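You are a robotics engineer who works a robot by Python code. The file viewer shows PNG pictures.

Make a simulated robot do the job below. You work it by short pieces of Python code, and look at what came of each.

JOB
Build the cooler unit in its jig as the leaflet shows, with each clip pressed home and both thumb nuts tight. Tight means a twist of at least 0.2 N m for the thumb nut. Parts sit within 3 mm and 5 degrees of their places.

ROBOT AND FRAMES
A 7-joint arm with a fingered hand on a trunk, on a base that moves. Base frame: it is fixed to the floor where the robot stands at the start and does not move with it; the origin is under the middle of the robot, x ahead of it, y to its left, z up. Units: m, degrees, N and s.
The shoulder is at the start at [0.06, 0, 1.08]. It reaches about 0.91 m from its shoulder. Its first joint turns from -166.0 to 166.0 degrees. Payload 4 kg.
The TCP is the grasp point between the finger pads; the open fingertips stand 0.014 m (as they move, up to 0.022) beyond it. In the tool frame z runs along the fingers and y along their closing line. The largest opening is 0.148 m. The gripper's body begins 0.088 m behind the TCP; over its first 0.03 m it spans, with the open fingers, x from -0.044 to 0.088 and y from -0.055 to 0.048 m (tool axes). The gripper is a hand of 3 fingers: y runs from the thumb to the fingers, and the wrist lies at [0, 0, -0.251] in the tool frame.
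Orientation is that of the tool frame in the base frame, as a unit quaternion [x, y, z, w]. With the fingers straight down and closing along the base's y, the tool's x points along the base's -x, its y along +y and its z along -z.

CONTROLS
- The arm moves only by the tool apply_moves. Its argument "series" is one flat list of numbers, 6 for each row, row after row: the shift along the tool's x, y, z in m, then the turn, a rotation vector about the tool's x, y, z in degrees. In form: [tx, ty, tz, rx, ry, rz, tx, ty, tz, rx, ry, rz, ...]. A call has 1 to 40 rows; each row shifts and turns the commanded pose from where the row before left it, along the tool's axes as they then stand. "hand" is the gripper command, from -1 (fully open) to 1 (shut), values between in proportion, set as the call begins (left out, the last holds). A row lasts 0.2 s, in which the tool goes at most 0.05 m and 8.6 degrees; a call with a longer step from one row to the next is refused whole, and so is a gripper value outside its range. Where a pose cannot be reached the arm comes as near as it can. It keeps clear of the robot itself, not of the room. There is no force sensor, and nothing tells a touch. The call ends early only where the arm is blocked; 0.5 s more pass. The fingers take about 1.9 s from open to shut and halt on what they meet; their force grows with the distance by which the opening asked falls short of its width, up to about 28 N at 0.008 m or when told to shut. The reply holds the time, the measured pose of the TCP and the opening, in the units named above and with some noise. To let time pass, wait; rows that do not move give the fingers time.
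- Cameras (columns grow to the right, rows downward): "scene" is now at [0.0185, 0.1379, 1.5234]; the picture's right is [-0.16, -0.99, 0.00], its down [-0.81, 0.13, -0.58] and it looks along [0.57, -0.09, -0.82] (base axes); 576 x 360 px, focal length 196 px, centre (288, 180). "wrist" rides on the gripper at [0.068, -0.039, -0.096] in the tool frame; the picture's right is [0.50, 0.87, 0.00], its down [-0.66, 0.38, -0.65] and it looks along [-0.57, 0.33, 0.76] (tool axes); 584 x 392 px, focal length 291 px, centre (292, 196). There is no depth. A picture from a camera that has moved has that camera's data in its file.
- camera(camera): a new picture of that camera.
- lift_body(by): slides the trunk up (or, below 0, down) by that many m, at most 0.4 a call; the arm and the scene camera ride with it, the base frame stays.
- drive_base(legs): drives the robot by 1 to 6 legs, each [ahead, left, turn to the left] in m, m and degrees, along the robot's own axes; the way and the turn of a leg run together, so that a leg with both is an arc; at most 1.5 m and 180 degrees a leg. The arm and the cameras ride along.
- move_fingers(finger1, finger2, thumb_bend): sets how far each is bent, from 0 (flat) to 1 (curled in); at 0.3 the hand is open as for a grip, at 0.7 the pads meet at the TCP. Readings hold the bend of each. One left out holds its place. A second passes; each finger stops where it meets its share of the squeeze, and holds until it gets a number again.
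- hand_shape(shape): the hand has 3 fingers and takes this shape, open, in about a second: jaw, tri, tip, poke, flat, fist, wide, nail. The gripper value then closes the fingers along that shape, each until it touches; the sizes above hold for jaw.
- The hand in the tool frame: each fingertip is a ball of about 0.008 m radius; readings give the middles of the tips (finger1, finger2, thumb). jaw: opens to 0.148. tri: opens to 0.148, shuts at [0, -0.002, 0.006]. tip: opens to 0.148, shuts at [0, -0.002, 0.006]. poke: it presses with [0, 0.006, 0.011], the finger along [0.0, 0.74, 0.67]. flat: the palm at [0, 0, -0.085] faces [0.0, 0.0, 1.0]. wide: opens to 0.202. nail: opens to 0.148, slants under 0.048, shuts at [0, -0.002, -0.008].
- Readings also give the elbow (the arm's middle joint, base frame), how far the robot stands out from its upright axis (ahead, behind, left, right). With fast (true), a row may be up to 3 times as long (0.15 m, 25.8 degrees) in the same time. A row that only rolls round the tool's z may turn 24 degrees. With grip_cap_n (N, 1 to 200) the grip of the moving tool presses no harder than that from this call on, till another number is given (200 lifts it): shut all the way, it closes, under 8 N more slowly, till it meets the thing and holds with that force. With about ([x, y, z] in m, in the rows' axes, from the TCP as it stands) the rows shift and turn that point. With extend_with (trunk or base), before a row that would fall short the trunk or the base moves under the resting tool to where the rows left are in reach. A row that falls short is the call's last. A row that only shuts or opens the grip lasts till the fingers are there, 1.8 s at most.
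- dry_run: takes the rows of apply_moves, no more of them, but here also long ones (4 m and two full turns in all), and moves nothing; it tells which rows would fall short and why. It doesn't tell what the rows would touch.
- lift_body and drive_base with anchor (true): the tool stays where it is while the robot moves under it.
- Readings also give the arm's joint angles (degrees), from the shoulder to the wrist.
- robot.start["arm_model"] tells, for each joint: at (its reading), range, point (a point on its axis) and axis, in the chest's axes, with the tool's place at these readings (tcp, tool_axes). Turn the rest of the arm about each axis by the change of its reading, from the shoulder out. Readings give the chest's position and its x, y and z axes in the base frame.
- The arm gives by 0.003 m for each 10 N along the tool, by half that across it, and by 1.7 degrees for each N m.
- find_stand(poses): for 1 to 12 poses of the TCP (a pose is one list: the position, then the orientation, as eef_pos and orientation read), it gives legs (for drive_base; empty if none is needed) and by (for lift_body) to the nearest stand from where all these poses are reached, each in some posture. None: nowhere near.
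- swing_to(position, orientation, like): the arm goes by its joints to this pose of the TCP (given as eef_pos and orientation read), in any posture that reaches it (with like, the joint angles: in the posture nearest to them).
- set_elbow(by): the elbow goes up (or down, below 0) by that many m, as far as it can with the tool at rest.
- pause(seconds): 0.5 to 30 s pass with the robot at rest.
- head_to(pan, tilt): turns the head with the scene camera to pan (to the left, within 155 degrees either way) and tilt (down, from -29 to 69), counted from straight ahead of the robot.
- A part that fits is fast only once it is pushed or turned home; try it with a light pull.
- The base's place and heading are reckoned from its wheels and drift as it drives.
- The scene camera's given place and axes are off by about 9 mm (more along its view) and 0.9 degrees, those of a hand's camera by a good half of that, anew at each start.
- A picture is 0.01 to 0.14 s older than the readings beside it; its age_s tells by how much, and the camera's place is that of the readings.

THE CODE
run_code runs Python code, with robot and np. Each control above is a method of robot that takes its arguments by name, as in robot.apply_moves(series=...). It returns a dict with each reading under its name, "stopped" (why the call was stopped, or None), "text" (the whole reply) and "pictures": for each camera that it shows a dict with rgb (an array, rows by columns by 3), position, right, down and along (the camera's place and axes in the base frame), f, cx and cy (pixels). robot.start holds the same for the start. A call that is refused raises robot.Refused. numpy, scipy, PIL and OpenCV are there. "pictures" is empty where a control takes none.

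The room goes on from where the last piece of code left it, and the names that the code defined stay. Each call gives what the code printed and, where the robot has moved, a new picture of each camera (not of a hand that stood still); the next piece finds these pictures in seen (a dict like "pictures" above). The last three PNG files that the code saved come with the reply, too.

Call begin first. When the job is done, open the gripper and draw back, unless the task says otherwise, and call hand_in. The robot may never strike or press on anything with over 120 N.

Request:
begin()

```text
The code runs in /workdir/runs/start0.
t: 0.0
eef_pos: [0.2994, -0.177, 1.121]
orientation: [0.0, 1.0, -0.001, 0.0]
grip_width: 0.148
shape: jaw
bend: [0.3, 0.3, 0.3]
fingertips: [[0.0709, 0.0408, 0.0063], [-0.0714, 0.0408, 0.0062], [-0.0006, -0.0827, 0.006]]
joint angles: [15.7, -11.1, -17.7, 115.0, -3.5, 75.6, -122.3]
elbow: [0.0256, -0.0017, 1.4173]
trunk travel left (down, up): [-0.515, 0.075]
robot x, y, heading: [0.0045, 0.001, 0.1]
stands out: [0.381, 0.285, 0.325, 0.267]
chest position: [-0.0004, 0.0002, 1.0809]
chest axes: [[1.0, 0.0, 0.0], [0.0, 1.0, 0.0], [0.0, 0.0, 1.0]]
head pan, tilt: [-9.5, 54.9]
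at 0 s; pictures: scene, wrist
```

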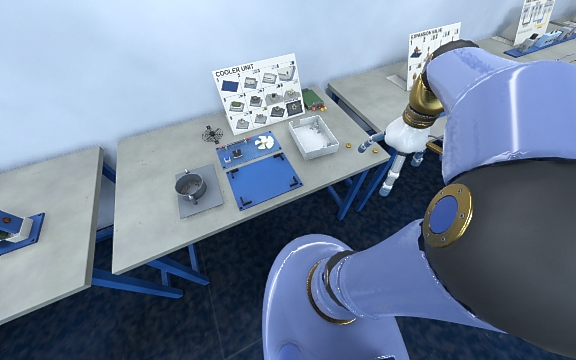

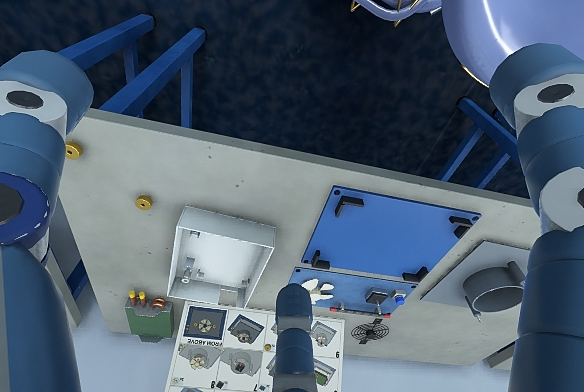

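```python
import json
from PIL import Image
for k,v in robot.start.items():
    if k!='pictures': print(k, ':', v)
for k,p in robot.start['pictures'].items():
    print(k,{a:b for a,b in p.items() if a!='rgb'})
    Image.fromarray(p['rgb']).resize((p['rgb'].shape[1]*3,p['rgb'].shape[0]*3),Image.LANCZOS).save(k+'0.png')
```

```text
stopped : None
text : t: 0.0
eef_pos: [0.2994, -0.177, 1.121]
orientation: [0.0, 1.0, -0.001, 0.0]
grip_width: 0.148
shape: jaw
bend: [0.3, 0.3, 0.3]
fingertips: [[0.0709, 0.0408, 0.0063], [-0.0714, 0.0408, 0.0062], [-0.0006, -0.0827, 0.006]]
joint angles: [15.7, -11.1, -17.7, 115.0, -3.5, 75.6, -122.3]
elbow: [0.0256, -0.0017, 1.4173]
trunk travel left (down, up): [-0.515, 0.075]
robot x, y, heading: [0.0045, 0.001, 0.1]
stands out: [0.381, 0.285, 0.325, 0.267]
chest position: [-0.0004, 0.0002, 1.0809]
chest axes: [[1.0, 0.0, 0.0], [0.0, 1.0, 0.0], [0.0, 0.0, 1.0]]
head pan, tilt: [-9.5, 54.9]
t : 0.0
eef_pos : [0.2994, -0.177, 1.121]
orientation : [0.0, 1.0, -0.001, 0.0]
grip_width : 0.148
shape : jaw
bend : [0.3, 0.3, 0.3]
fingertips : [[0.0709, 0.0408, 0.0063], [-0.0714, 0.0408, 0.0062], [-0.0006, -0.0827, 0.006]]
joint angles : [15.7, -11.1, -17.7, 115.0, -3.5, 75.6, -122.3]
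elbow : [0.0256, -0.0017, 1.4173]
trunk travel left (down, up) : [-0.515, 0.075]
robot x, y, heading : [0.0045, 0.001, 0.1]
stands out : [0.381, 0.285, 0.325, 0.267]
chest position : [-0.0004, 0.0002, 1.0809]
chest axes : [[1.0, 0.0, 0.0], [0.0, 1.0, 0.0], [0.0, 0.0, 1.0]]
head pan, tilt : [-9.5, 54.9]
arm_model : {'at': [15.75, -11.07, -17.73, 115.03, -3.47, 75.55, -122.3], 'range': [[-164.0, 164.0], [-84.0, 118.0], [-147.0, 147.0], [2.0, 147.0], [-164.0, 164.0], [-115.0, 115.0], [-172.0, 172.0]], 'point': [[0.06, 0.0, -0.1617], [0.06, 0.0, 0.0002], [0.0414, 0.0052, 0.0993], [0.0276, -0.0025, 0.3372], [0.1188, -0.0627, 0.3467], [0.2988, -0.1765, 0.2918], [0.2988, -0.1765, 0.2218]], 'axis': [[0.0, 0.0, -1.0], [0.2714, 0.9625, 0.0], [-0.1849, 0.0521, 0.9814], [0.5461, 0.8357, 0.0585], [0.8185, -0.5175, -0.2495], [0.5343, 0.8453, 0.0], [0.0, 0.0, -1.0]], 'slides': [False, False, False, False, False, False, False], 'tcp': [0.2988, -0.1765, 0.0411], 'tool_axes': [[-1.0, 0.0, 0.0], [0.0, 1.0, 0.0], [0.0, 0.0, -1.0]]}
scene {'position': array([0.0185, 0.1379, 1.5234]), 'right': array([-0.1643, -0.9864,  0.    ]), 'down': array([-0.8067,  0.1344, -0.5755]), 'along': array([ 0.5677, -0.0946, -0.8178]), 'f': 195.7, 'cx': 288.0, 'cy': 180.0, 'age_s': 0.048}
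wrist {'position': array([ 0.2318, -0.2159,  1.217 ]), 'right': array([-5.003e-01,  8.659e-01,  6.000e-04]), 'down': array([0.6548, 0.3778, 0.6546]), 'along': array([ 0.5666,  0.3279, -0.756 ]), 'f': 290.9, 'cx': 292.0, 'cy': 196.0, 'age_s': 0.027}
at 0 s; pictures: scene0.png, wrist0.png
```

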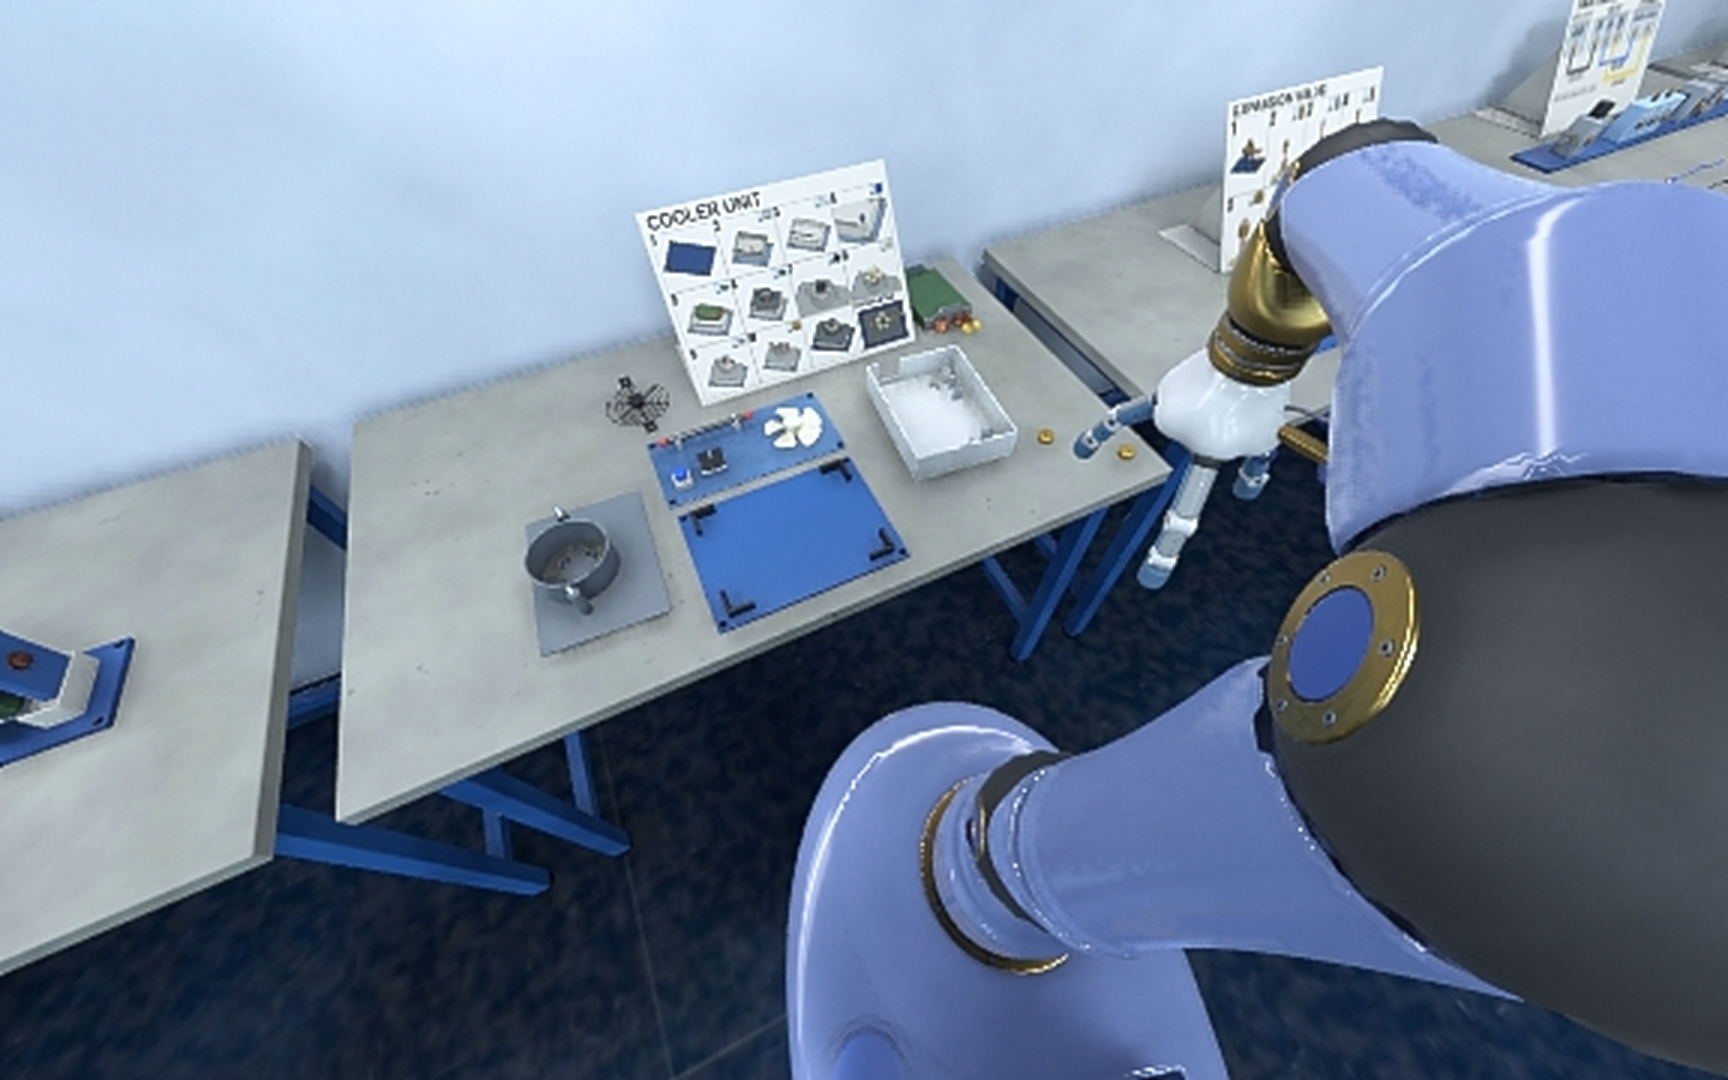

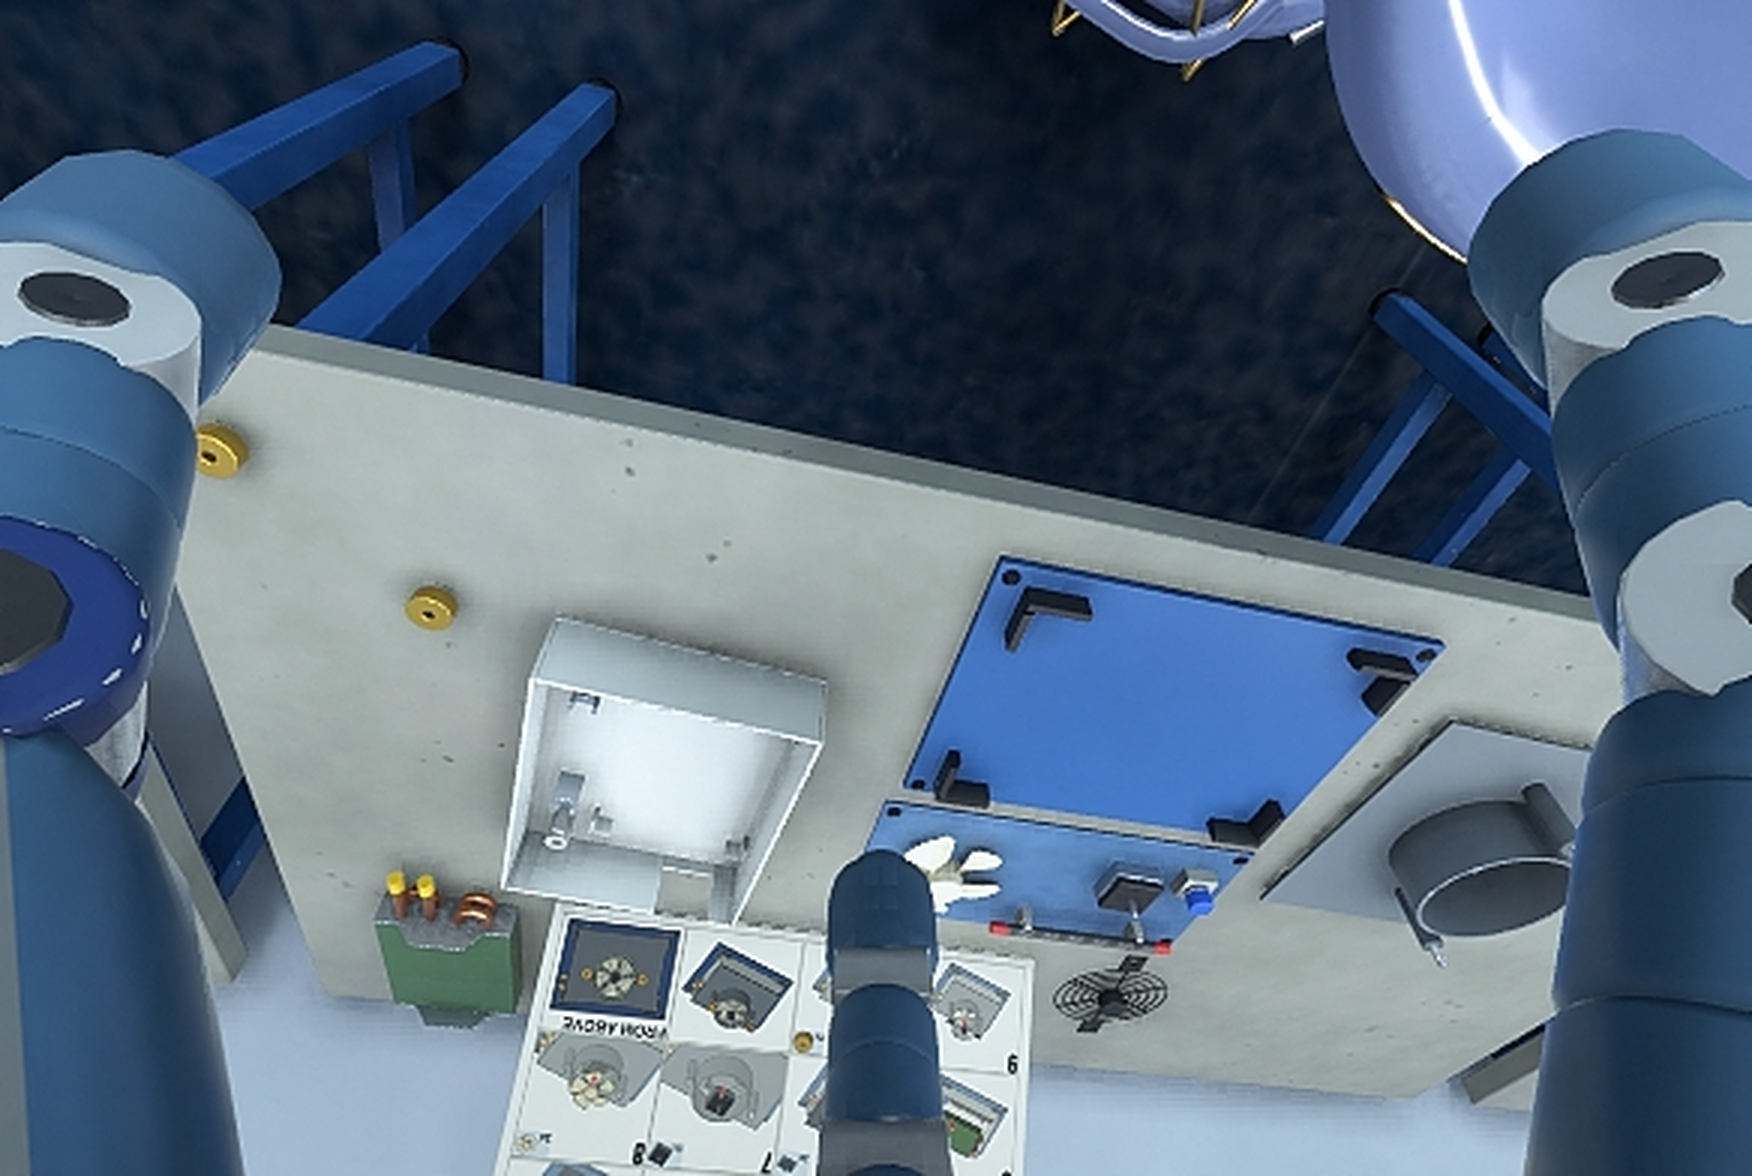

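```python
import numpy as np, cv2
from scipy.spatial.transform import Rotation as Ro
np.set_printoptions(precision=4,suppress=True,linewidth=160)
def ray(p,u,v):
    d=np.array(p['along'])+np.array(p['right'])*(u-p['cx'])/p['f']+np.array(p['down'])*(v-p['cy'])/p['f']
    return np.array(p['position']),d/np.linalg.norm(d)
def tri(obs):
    A=np.zeros((3,3));b=np.zeros(3);L=[]
    for p,u,v in obs:
        o,d=ray(p,u,v);M=np.eye(3)-np.outer(d,d);A+=M;b+=M@o;L.append((o,M))
    x=np.linalg.solve(A,b)
    return x,[round(float(np.linalg.norm(M@(x-o))),4) for o,M in L]
def onz(p,u,v,z):
    o,d=ray(p,u,v);return o+d*(z-o[2])/d[2]
def proj(p,X):
    X=np.asarray(X,float)-p['position'];z=X@p['along']
    return np.stack([p['cx']+p['f']*(X@p['right'])/z,p['cy']+p['f']*(X@p['down'])/z],-1)
S=robot.start['pictures']['scene'];W=robot.start['pictures']['wrist']
for n,a,b in [('jigNR',(908,553),(1002,557)),('jigNL',(722,630),(1443,642)),('jigFR',(843,448),(905,787)),('nut1',(1046,436),(431,608)),('nut2',(1127,452),(216,452)),('leafBR',(915,343),(556,905)),('leafBL',(703,404),(1035,960)),('boxtopNR',(1017,428),(530,680)),('boxtopNL',(918,458),(822,742)),('guard',(637,402),(1110,998))]:
    print(n,tri([(S,a[0]/3,a[1]/3),(W,b[0]/3,b[1]/3)]))
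```

```text
jigNR (array([0.4642, 0.0005, 0.8338]), [0.0006, 0.0006])
jigNL (array([0.3799, 0.261 , 0.8444]), [0.001, 0.001])
jigFR (array([0.6749, 0.0628, 0.8367]), [0.0031, 0.0031])
nut1 (array([ 0.6498, -0.2677,  0.8427]), [0.0031, 0.0031])
nut2 (array([ 0.5932, -0.3813,  0.8445]), [0.0032, 0.0032])
leafBR (array([ 0.9172, -0.11  ,  0.8501]), [0.007, 0.007])
leafBL (array([0.8085, 0.2801, 0.85  ]), [0.0022, 0.0022])
boxtopNR (array([ 0.6332, -0.2037,  0.8843]), [0.0015, 0.0015])
boxtopNL (array([ 0.5976, -0.0397,  0.8851]), [0.0025, 0.0025])
guard (array([0.8381, 0.3912, 0.8461]), [0.0033, 0.0033])
at 0 s; pictures: none, as the robot has not moved
```

```python
for n,a in [('tabNL',(338,820)),('tabNR',(1172,470)),('tabFL',(355,422)),('tabFR',(955,255)),('lidNL',(542,655)),('lidNR',(670,612)),('lidFR',(640,492)),('lidFL',(526,523)),('green',(935,295)),('fan',(793,427)),('motor',(711,462)),('blue',(681,478)),('redL',(662,442)),('redR',(748,415))]:
    print(n,onz(S,a[0]/3,a[1]/3,0.838))
for a in [(270,345),(1000,512),(1590,620)]:
    print(onz(W,a[0]/3,a[1]/3,0.835))
print(robot.dry_run(series=[0,0,0,0,0,0])['text'])
```

```text
tabNL [0.2257 0.6733 0.838 ]
tabNR [ 0.547  -0.4367  0.838 ]
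tabFL [0.87  0.854 0.838]
tabFR [ 1.2072 -0.2602  0.838 ]
lidNL [0.3866 0.4861 0.838 ]
lidNR [0.4221 0.3291 0.838 ]
lidFR [0.6377 0.3787 0.838 ]
lidFL [0.6051 0.5395 0.838 ]
green [ 1.068  -0.1824  0.838 ]
fan [0.7386 0.1368 0.838 ]
motor [0.682  0.2716 0.838 ]
blue [0.656  0.3178 0.838 ]
redL [0.7392 0.3491 0.838 ]
redR [0.7795 0.2086 0.838 ]
[ 0.5296 -0.37    0.835 ]
[ 0.4379 -0.0195  0.835 ]
[0.3265 0.3325 0.835 ]
every row is in reach
fingertips at the last pose, as now bent (base frame): [[0.228, -0.136, 1.115], [0.37, -0.136, 1.115], [0.299, -0.259, 1.115]]
at 0 s; pictures: scene, wrist
```

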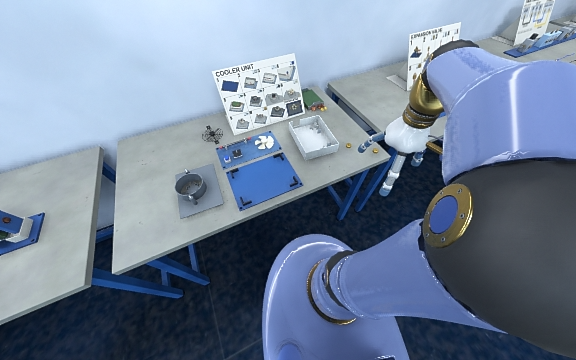

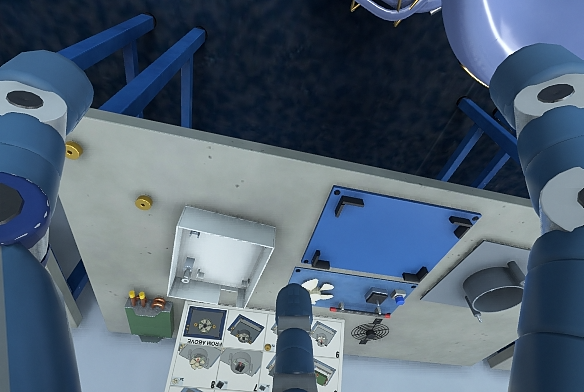

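```python
r=robot.drive_base(legs=[[0,0,16.0]])
print(r['text'])
print(r.keys())
```

```text
t: 1.3
eef_pos: [0.3347, -0.087, 1.1203]
orientation: [-0.139, 0.99, -0.001, 0.0]
grip_width: 0.148
shape: jaw
bend: [0.3, 0.3, 0.3]
fingertips: [[0.0709, 0.0408, 0.0063], [-0.0714, 0.0408, 0.0062], [-0.0006, -0.0827, 0.006]]
joint angles: [15.7, -11.1, -17.7, 115.0, -3.5, 75.6, -122.3]
elbow: [0.0254, 0.0011, 1.4174]
trunk travel left (down, up): [-0.515, 0.075]
robot x, y, heading: [0.0032, 0.0047, 15.9]
stands out: [0.382, 0.312, 0.325, 0.302]
chest position: [-0.0004, 0.0002, 1.0809]
chest axes: [[0.9613, 0.2754, 0.0], [-0.2754, 0.9613, 0.0], [0.0, 0.0, 1.0]]
head pan, tilt: [-9.5, 54.9]
dict_keys(['stopped', 'text', 't', 'eef_pos', 'orientation', 'grip_width', 'shape', 'bend', 'fingertips', 'joint angles', 'elbow', 'trunk travel left (down, up)', 'robot x, y, heading', 'stands out', 'chest position', 'chest axes', 'head pan, tilt', 'pictures'])
at 1 s; pictures: scene, wrist
```

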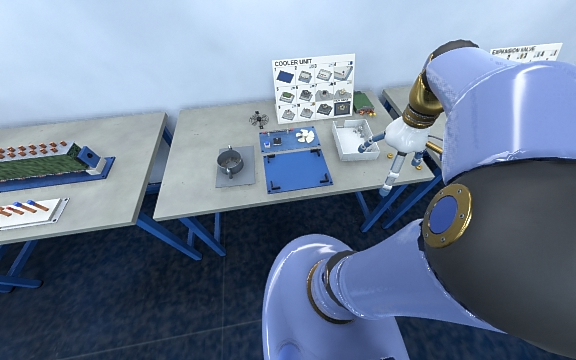

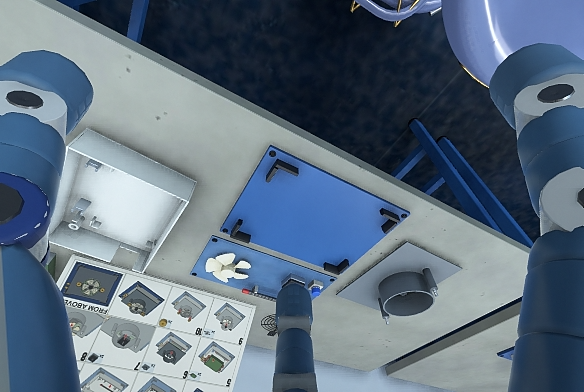

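```python
TH=16.0
RT=Ro.from_euler('z',TH,degrees=True).as_matrix()   # table frame -> base frame
last={'r':r}
PICS={}
def toT(p):
    q=dict(p)
    for k in ('position','right','down','along'): q[k]=RT.T@np.array(p[k],float)
    return q
def upd(r):
    last['r']=r
    if r.get('stopped'): print('STOPPED:',r['stopped'])
    return r
def pose(r=None):
    r=r or last['r']
    return RT.T@np.array(r['eef_pos']), RT.T@Ro.from_quat(r['orientation']).as_matrix()
def Rdown(yaw=0,tilt=0,taz=0):
    # yaw 0: tool y along +y(T), x along -x ; then lean the fingers by tilt toward azimuth taz
    R=Ro.from_euler('z',yaw,degrees=True).as_matrix()@np.diag([-1.,1,-1])
    if tilt:
        a=np.radians(taz);ax=np.array([np.sin(a),-np.cos(a),0])
        R=Ro.from_rotvec(ax*np.radians(tilt)).as_matrix()@R
    return R
def rows_between(p0,R0,p1,R1,step=0.04,ang=7.5,nmin=1):
    rv=Ro.from_matrix(R0.T@R1).as_rotvec()
    n=int(max(nmin,np.ceil(np.linalg.norm(p1-p0)/step),np.ceil(np.degrees(np.linalg.norm(rv))/ang)))
    rows=[];R=R0.copy()
    for i in range(n):
        rows.append(list(R.T@((p1-p0)/n))+list(np.degrees(rv/n)))
        R=R@Ro.from_rotvec(rv/n).as_matrix()
    return rows
CMD={'p':None,'R':None}
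def sync(): CMD['p'],CMD['R']=pose()
sync()
def flat(rows): return [float(x) for r_ in rows for x in r_]
def status(r=None):
    r=r or last['r'];p,R=pose(r)
    yaw=np.degrees(np.arctan2(-R[0,1],R[1,1]))
    s='t %.0f p %s z-axis %s yaw %.1f grip %.4f bend %s'%(r['t'],p,R[:,2].round(3),yaw,r['grip_width'],r['bend'])
    if CMD['p'] is not None: s+=' | err mm %s deg %s'%(((p-CMD['p'])*1000).round(1),np.degrees(Ro.from_matrix(R@CMD['R'].T).as_rotvec()).round(1))
    print(s)
def pose_b(p,R): return [float(x) for x in RT@np.asarray(p,float)],[float(x) for x in Ro.from_matrix(RT@R).as_quat()]
CAMP=np.array([0.068,-0.039,-0.096])
W0=robot.start['pictures']['wrist'];R00=Ro.from_quat(robot.start['orientation']).as_matrix()
CAMR=R00.T@np.stack([W0['right'],W0['down'],W0['along']],1)
print(CAMR)
def look(cam,target,downhint):
    cam=np.array(cam,float);a=np.array(target,float)-cam;a/=np.linalg.norm(a)
    d=np.array(downhint,float);d=d-a*(d@a);d/=np.linalg.norm(d);rr=np.cross(d,a)
    R=np.stack([rr,d,a],1)@CAMR.T
    R=Ro.from_matrix(R).as_matrix()
    return cam-R@CAMP,R
for nm,p in [('guard',[0.913,0.145,0.86]),('green',[0.93,-0.46,0.88]),('jig',[0.55,0,0.9])]:
    a,b=pose_b(p,Rdown(0))
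    print(nm,robot.find_stand(poses=[a+b])['text'])
s=toT(seen['scene'])
for z in (0.85,0.9,0.95): print(onz(s,315,234,z))
```

```text
[[ 0.5003 -0.6548 -0.5666]
 [ 0.8659  0.3765  0.3294]
 [-0.0023 -0.6554  0.7553]]
guard legs: [[0.375, 0.15, 0.0]]
by: -0.2
green legs: [[0.45, -0.225, 0.0], [0.0, 0.0, 15.0]]
by: -0.2
jig legs: []
by: 0.0
[0.2408 0.0043 0.85  ]
[0.2243 0.0143 0.9   ]
[0.2078 0.0242 0.95  ]
at 1 s; pictures: scene, wrist
```

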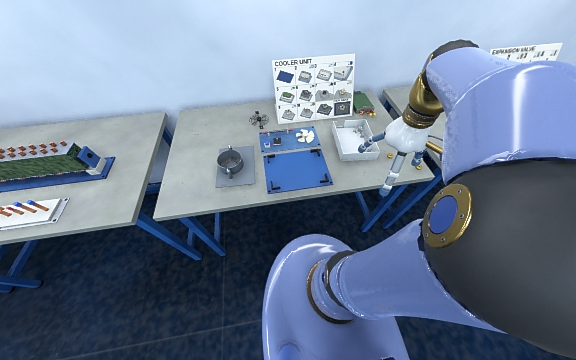

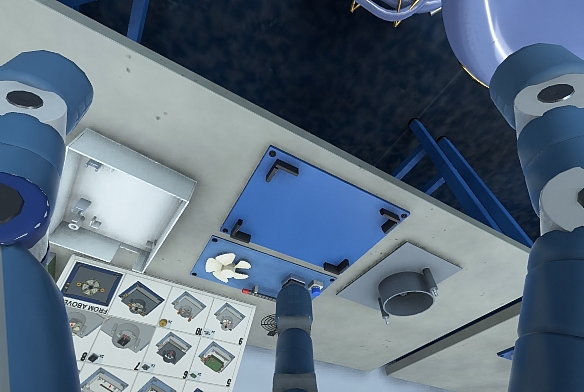

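```python
def apply(rows,**kw):
    r=None
    for i in range(0,len(rows),40):
        r=upd(robot.apply_moves(series=flat(rows[i:i+40]),**kw))
        kw.pop('hand',None)
        if r.get('stopped'): break
    return r
def goto(p=None,R=None,step=0.04,ang=7.5,check=True,nmin=1,quiet=False,hold=0,**kw):
    p=CMD['p'] if p is None else np.array(p,float); R=CMD['R'] if R is None else R
    rows=rows_between(CMD['p'],CMD['R'],p,R,step,ang,nmin)
    if check:
        big=rows if len(rows)<=40 else rows_between(CMD['p'],CMD['R'],p,R,0.04,7.5)
        t=robot.dry_run(series=flat(big))['text']
        if 'every row is in reach' not in t:
            print('NOT MOVED:',t); raise RuntimeError('unreachable')
    rows=rows+[[0]*6]*hold
    r=apply(rows,**kw)
    if r.get('stopped'): sync()
    else: CMD['p'],CMD['R']=p,R
    if not quiet: status()
    return r
def rel(d,**kw): return goto(CMD['p']+np.array(d,float),**kw)
def swing(p,R,like=None):
    a,b=pose_b(p,R)
    kw={} if like is None else {'like':[float(x) for x in like]}
    r=upd(robot.swing_to(position=a,orientation=b,**kw)); CMD['p'],CMD['R']=np.array(p,float),R; status(); print('joints',r['joint angles']); return r
def snap(name,cam='wrist'):
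    r=robot.camera(camera=cam)
    if 'eef_pos' in r: last['r']=r
    p=toT(r['pictures'][cam]);p['tool']=pose();p['tips']=np.array(last['r']['fingertips']);p['base']=last['r']['robot x, y, heading'];PICS[name]=p;return p
def show(p,fn,box=None,k=3,rot=False,grid=False,marks=None):
    if isinstance(p,str): p=PICS[p]
    im=p['rgb'];h,w=im.shape[:2]
    x0,y0,x1,y1=box or (0,0,w,h)
    x0=max(0,int(x0));y0=max(0,int(y0));x1=min(w,int(x1));y1=min(h,int(y1))
    c=cv2.resize(np.ascontiguousarray(im[y0:y1,x0:x1]),None,fx=k,fy=k,interpolation=cv2.INTER_CUBIC)
    if marks is not None:
        for u,v in proj(p,np.atleast_2d(marks)):
            cv2.circle(c,(int(round((u-x0)*k)),int(round((v-y0)*k))),3,(255,0,255),-1)
    if grid:
        for x in range(-(-x0//grid)*grid,x1,grid):
            cv2.line(c,((x-x0)*k,0),((x-x0)*k,8),(255,255,0),1);cv2.putText(c,str(x),((x-x0)*k+2,20),0,0.45,(255,255,0),1)
        for y in range(-(-y0//grid)*grid,y1,grid):
            cv2.line(c,(0,(y-y0)*k),(8,(y-y0)*k),(255,255,0),1);cv2.putText(c,str(y),(10,(y-y0)*k+4),0,0.45,(255,255,0),1)
    if rot: c=c[::-1,::-1]
    Image.fromarray(np.ascontiguousarray(c)).save(fn)
goto([0.40,-0.30,1.12],Rdown(-100))
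goto([0.40,-0.30,1.10],Rdown(-240))
print(last['r']['joint angles'])
p=snap('body');show(p,'a.png',k=2);print({a:b for a,b in p.items() if a!='rgb'})
```

```text
t 4 p [ 0.4015 -0.3004  1.1198] z-axis [-0.006 -0.001 -1.   ] yaw -100.2 grip 0.1480 bend [0.3, 0.3, 0.3] | err mm [ 1.5 -0.4 -0.2] deg [-0.1  0.4 -0.2]
t 9 p [ 0.4006 -0.3005  1.1003] z-axis [ 0.002 -0.001 -1.   ] yaw 120.0 grip 0.1480 bend [0.3, 0.3, 0.3] | err mm [ 0.6 -0.5  0.3] deg [-0.1 -0.1 -0. ]
[5.5, 22.1, -48.0, 87.2, 16.7, 78.0, 95.1]
{'position': array([ 0.4694, -0.3405,  1.1962]), 'right': array([-0.5003, -0.866 ,  0.0001]), 'down': array([-0.6573,  0.3799,  0.6509]), 'along': array([-0.5636,  0.3255, -0.7592]), 'f': 290.9, 'cx': 292.0, 'cy': 196.0, 'age_s': 0.029, 'tool': (array([ 0.4006, -0.3005,  1.1003]), array([[ 0.4992, -0.8665,  0.0016],
       [-0.8665, -0.4992, -0.0012],
       [ 0.0019, -0.0008, -1.    ]])), 'tips': array([[ 0.0709,  0.0408,  0.0063],
       [-0.0714,  0.0408,  0.0062],
       [-0.0006, -0.0827,  0.006 ]]), 'base': [0.0032, 0.0047, 15.8]}
at 9 s; pictures: scene, wrist, a.png
```

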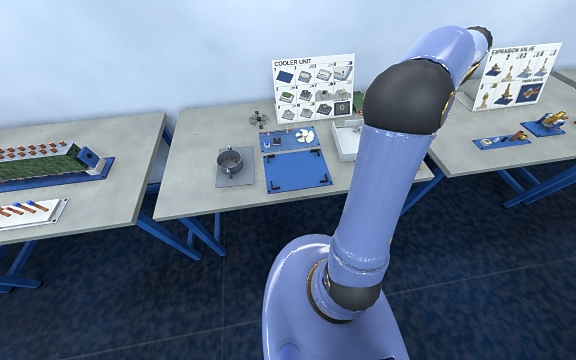

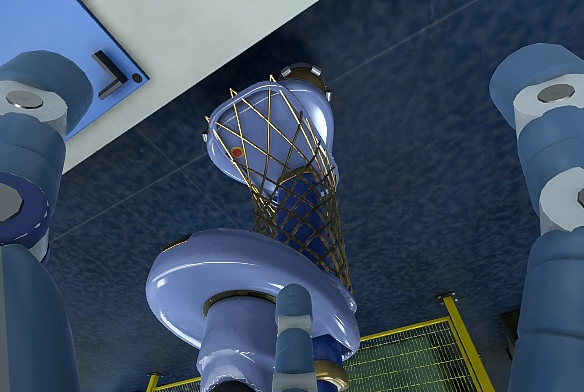

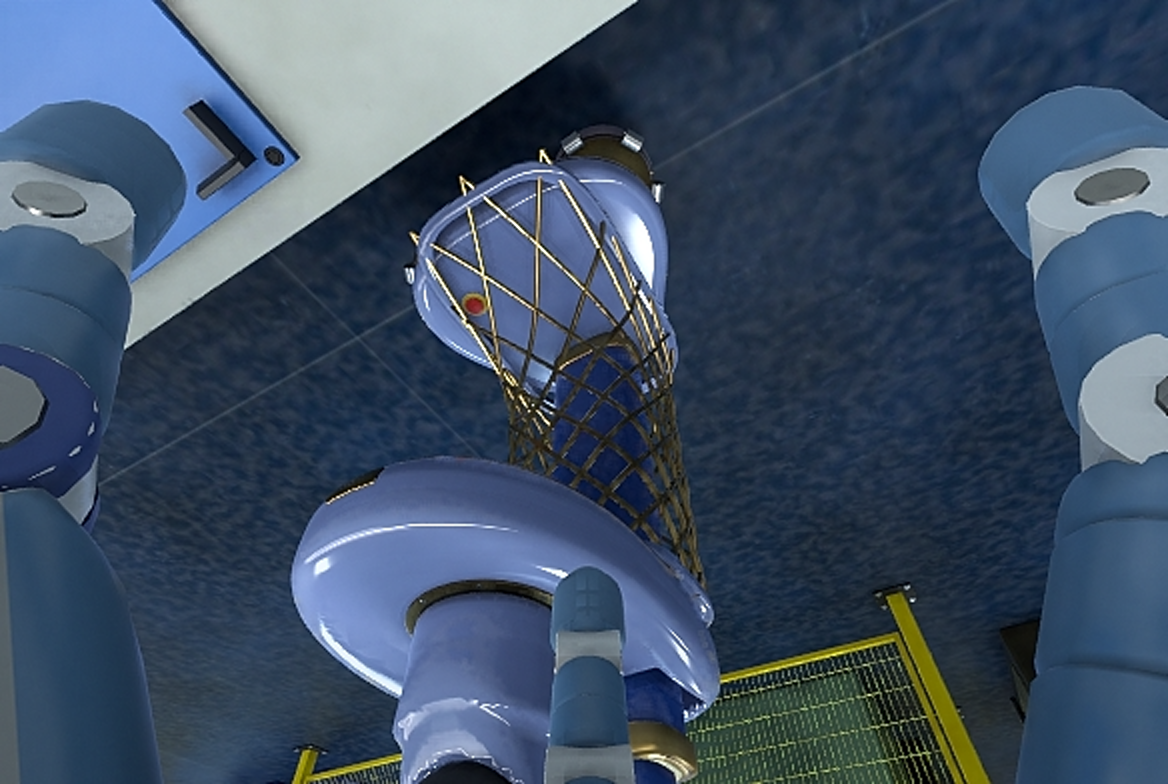

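```python
def onplane(p,u,v,n,c):
    o,d=ray(p,u,v);n=np.array(n,float);return o+d*(c-o@n)/(d@n)
for uv in [(175,243),(150,275),(190,235),(237,153)]:
    print(onplane(PICS['body'],*uv,[0,1,0],0))
for uv in [(318,0),(65,172)]: print(onz(PICS['body'],*uv,0.835))
goto([0.40,-0.20,1.15],Rdown(-130))
goto([0.40,-0.20,1.15],Rdown(-30))
r=upd(robot.drive_base(legs=[[0.11,0,0]]));sync();print(r['text'])
```

```text
[0.2524 0.     0.8933]
[ 0.2703 -0.      0.9632]
[0.2309 0.     0.8598]
[0.177  0.     0.5236]
[ 0.4195 -0.3429  0.835 ]
[0.4166 0.0904 0.835 ]
t 12 p [ 0.4009 -0.2015  1.1487] z-axis [ 0.  0. -1.] yaw -129.9 grip 0.1480 bend [0.3, 0.3, 0.3] | err mm [ 0.9 -1.5 -1.3] deg [0.  0.  0.1]
t 15 p [ 0.4003 -0.2018  1.1496] z-axis [-0.002  0.005 -1.   ] yaw -30.0 grip 0.1480 bend [0.3, 0.3, 0.3] | err mm [ 0.3 -1.8 -0.4] deg [ 0.3  0.1 -0. ]
t: 16.9
eef_pos: [0.546, -0.0523, 1.1483]
orientation: [0.123, 0.992, 0.001, -0.003]
grip_width: 0.148
shape: jaw
bend: [0.3, 0.3, 0.3]
fingertips: [[0.0709, 0.0408, 0.0063], [-0.0714, 0.0408, 0.0062], [-0.0006, -0.0827, 0.006]]
joint angles: [10.6, 6.5, -22.0, 92.3, 2.5, 82.0, -92.7]
elbow: [0.2334, 0.04, 1.4117]
trunk travel left (down, up): [-0.515, 0.075]
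robot x, y, heading: [0.1088, 0.0309, 16.0]
stands out: [0.492, 0.345, 0.325, 0.301]
chest position: [0.1046, 0.0301, 1.0793]
chest axes: [[0.9615, 0.2749, -0.0004], [-0.2749, 0.9615, 0.0], [0.0004, 0.0001, 1.0]]
head pan, tilt: [-9.5, 54.9]
at 17 s; pictures: scene, wrist
```

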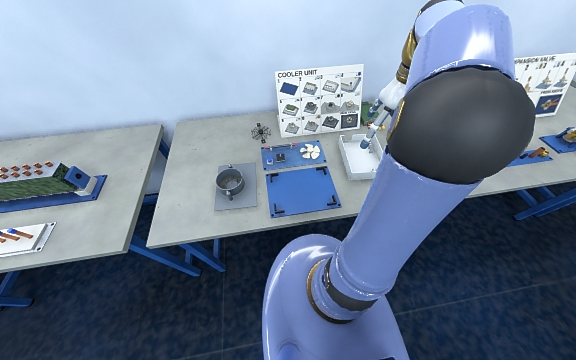

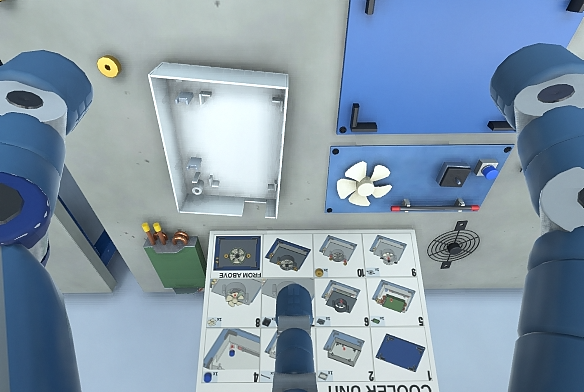

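```python
w=snap('w1');s=snap('s1','scene')
print(tri([(w,415,229),(s,279,137)]),tri([(w,209,231),(s,360,128)]))
print(onplane(s,276,69,[0,1,0],0.046),onplane(s,365,64,[0,1,0],-0.358))
print(onplane(w,434,388,[0,1,0],0.046),onplane(w,196,388,[0,1,0],-0.358))
show(w,'a.png',box=(120,130,520,392),k=4,rot=True)
```

```text
(array([0.8887, 0.0578, 0.8254]), [0.0007, 0.0007]) (array([ 0.8748, -0.3719,  0.8387]), [0.0027, 0.0027])
[0.985  0.046  1.1165] [ 0.9923 -0.358   1.1032]
[1.0237 0.046  1.0792] [ 0.9751 -0.358   1.0914]
at 17 s; pictures: a.png
```

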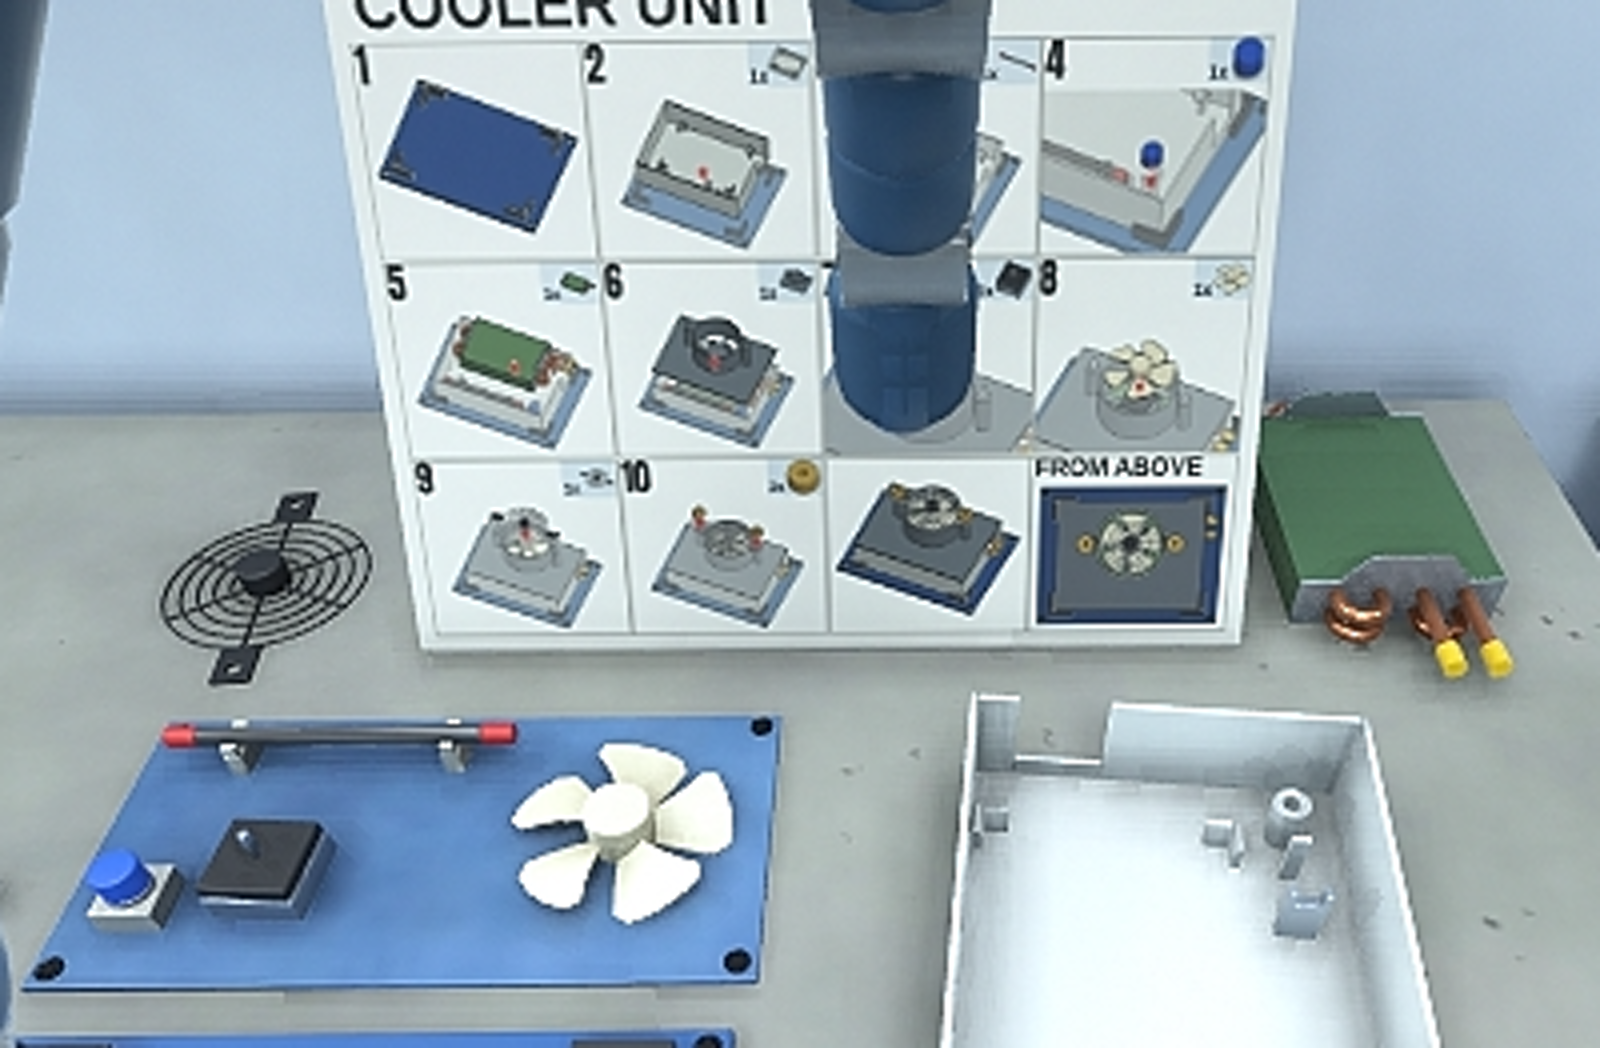

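```python
LB=np.array([0.877,0.05,0.835]);LU=np.array([0.355,0,0.935]);LU/=np.linalg.norm(LU);LR=np.array([0,-1.,0]);LN=np.cross(LR,LU);print(LN)
def rectify(p,O,ax,ay,w,h,res):
    if isinstance(p,str): p=PICS[p]
    xs=(np.arange(int(w*res))+.5)/res;ys=(np.arange(int(h*res))+.5)/res
    X=np.asarray(O,float)+xs[None,:,None]*np.asarray(ax,float)+ys[:,None,None]*np.asarray(ay,float)
    uv=(proj(p,X)-0.5).astype(np.float32)
    return cv2.remap(p['rgb'],uv[...,0],uv[...,1],cv2.INTER_CUBIC)
def leafview(a,b,d=0.19,name=None):
    tgt=LB+LR*a+LU*b;cam=tgt+LN*d
    p,R=look(cam,cam+np.array([1,0,-0.08]),[0,0,1])
    tips=p+np.array(last['r']['fingertips'])@R.T
    print('cam',cam,'clear',(tips-LB)@LN,tips[:,2])
    goto(p,R,hold=1);snap(name)
    return rectify(name,tgt-LR*0.12+LU*0.07,LR,-LU,0.24,0.16,6000)
Image.fromarray(leafview(0.11,0.225,name='L1')).save('a.png')
Image.fromarray(leafview(0.31,0.225,name='L2')).save('b.png')
```

```text
[-0.9349  0.      0.355 ]
cam [ 0.7792 -0.06    1.1128] clear [0.0813 0.03   0.0818] [1.0659 1.1524 1.0664]
t 20 p [ 0.9019 -0.062   1.0997] z-axis [ 0.704 -0.004 -0.71 ] yaw -22.4 grip 0.1480 bend [0.3, 0.3, 0.3] | err mm [-0.5 -1.5  0.5] deg [-0.1 -0.2 -0. ]
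cam [ 0.7792 -0.26    1.1128] clear [0.0813 0.03   0.0818] [1.0659 1.1524 1.0664]
t 21 p [ 0.9005 -0.2608  1.1019] z-axis [ 0.704 -0.004 -0.71 ] yaw -22.4 grip 0.1480 bend [0.3, 0.3, 0.3] | err mm [-1.9 -0.3  2.7] deg [-0.1 -0.2 -0. ]
at 21 s; pictures: scene, wrist, a.png, b.png
```

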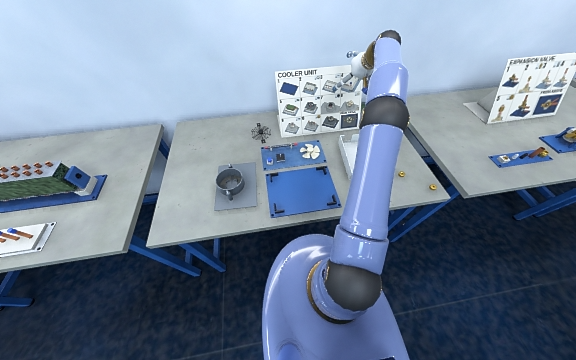

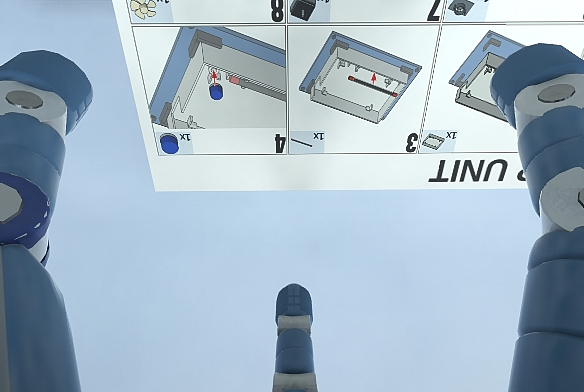

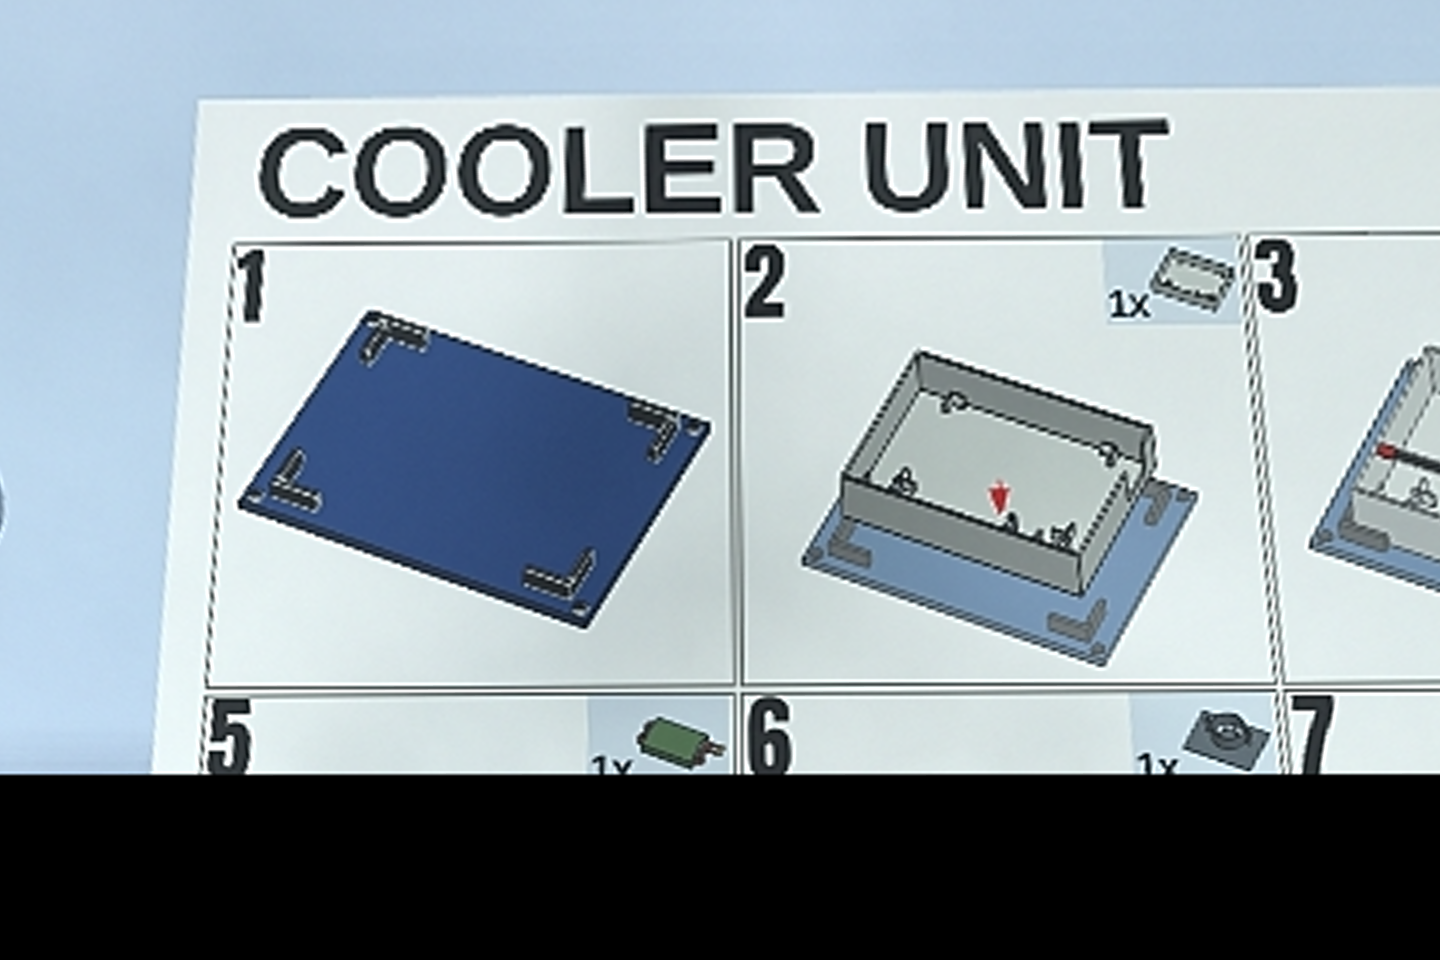

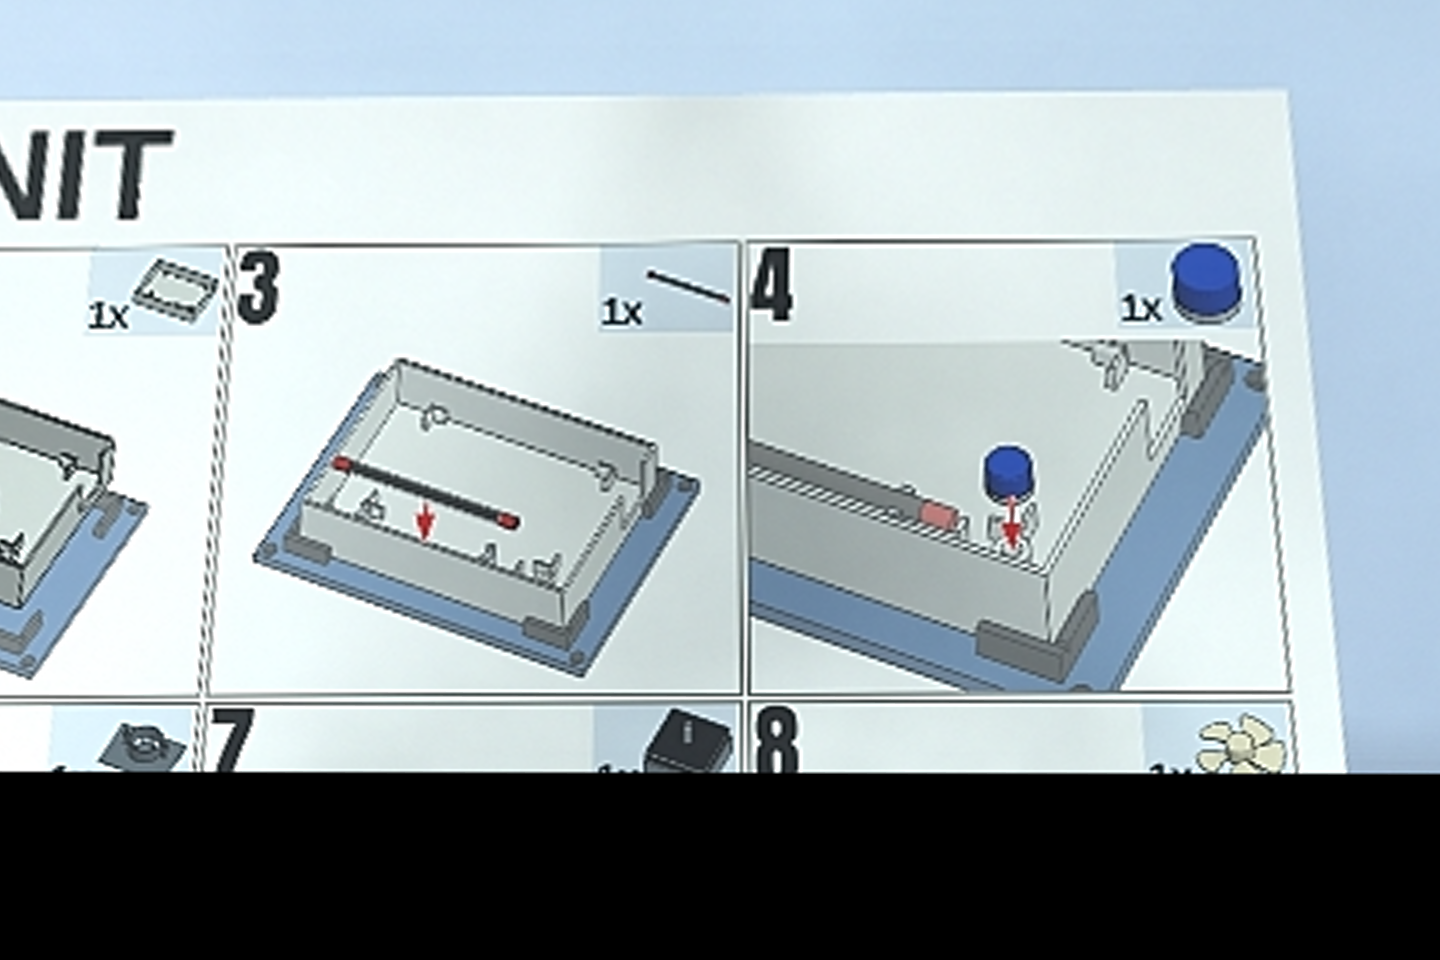

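```python
def leafview(a,b,d=0.19,name=None,dz=-0.25):
    tgt=LB+LR*a+LU*b;cam=tgt+LN*d
    p,R=look(cam,cam+np.array([1,0,dz]),[0,0,1])
    tips=p+np.array(last['r']['fingertips'])@R.T
    print('cam',cam,'clear',(tips-LB)@LN,tips[:,2])
    goto(p,R,hold=1);snap(name)
    return rectify(name,tgt-LR*0.12+LU*0.06,LR,-LU,0.24,0.13,6500)
Image.fromarray(leafview(0.31,0.14,d=0.19,name='L4')).save('b.png')
Image.fromarray(leafview(0.11,0.14,d=0.19,name='L3')).save('a.png')
```

```text
cam [ 0.7491 -0.26    1.0333] clear [0.0842 0.0152 0.0847] [0.9709 1.0418 0.9715]
t 23 p [ 0.8684 -0.2619  1.002 ] z-axis [ 0.575 -0.003 -0.818] yaw -25.3 grip 0.1480 bend [0.3, 0.3, 0.3] | err mm [-0.  -1.4  2.3] deg [-0.1 -0.1  0. ]
cam [ 0.7491 -0.06    1.0333] clear [0.0842 0.0152 0.0847] [0.9709 1.0418 0.9715]
t 24 p [ 0.8679 -0.0605  1.0006] z-axis [ 0.575 -0.003 -0.818] yaw -25.3 grip 0.1480 bend [0.3, 0.3, 0.3] | err mm [-0.5  0.   0.9] deg [-0.1 -0.1  0. ]
at 24 s; pictures: scene, wrist, b.png, a.png
```

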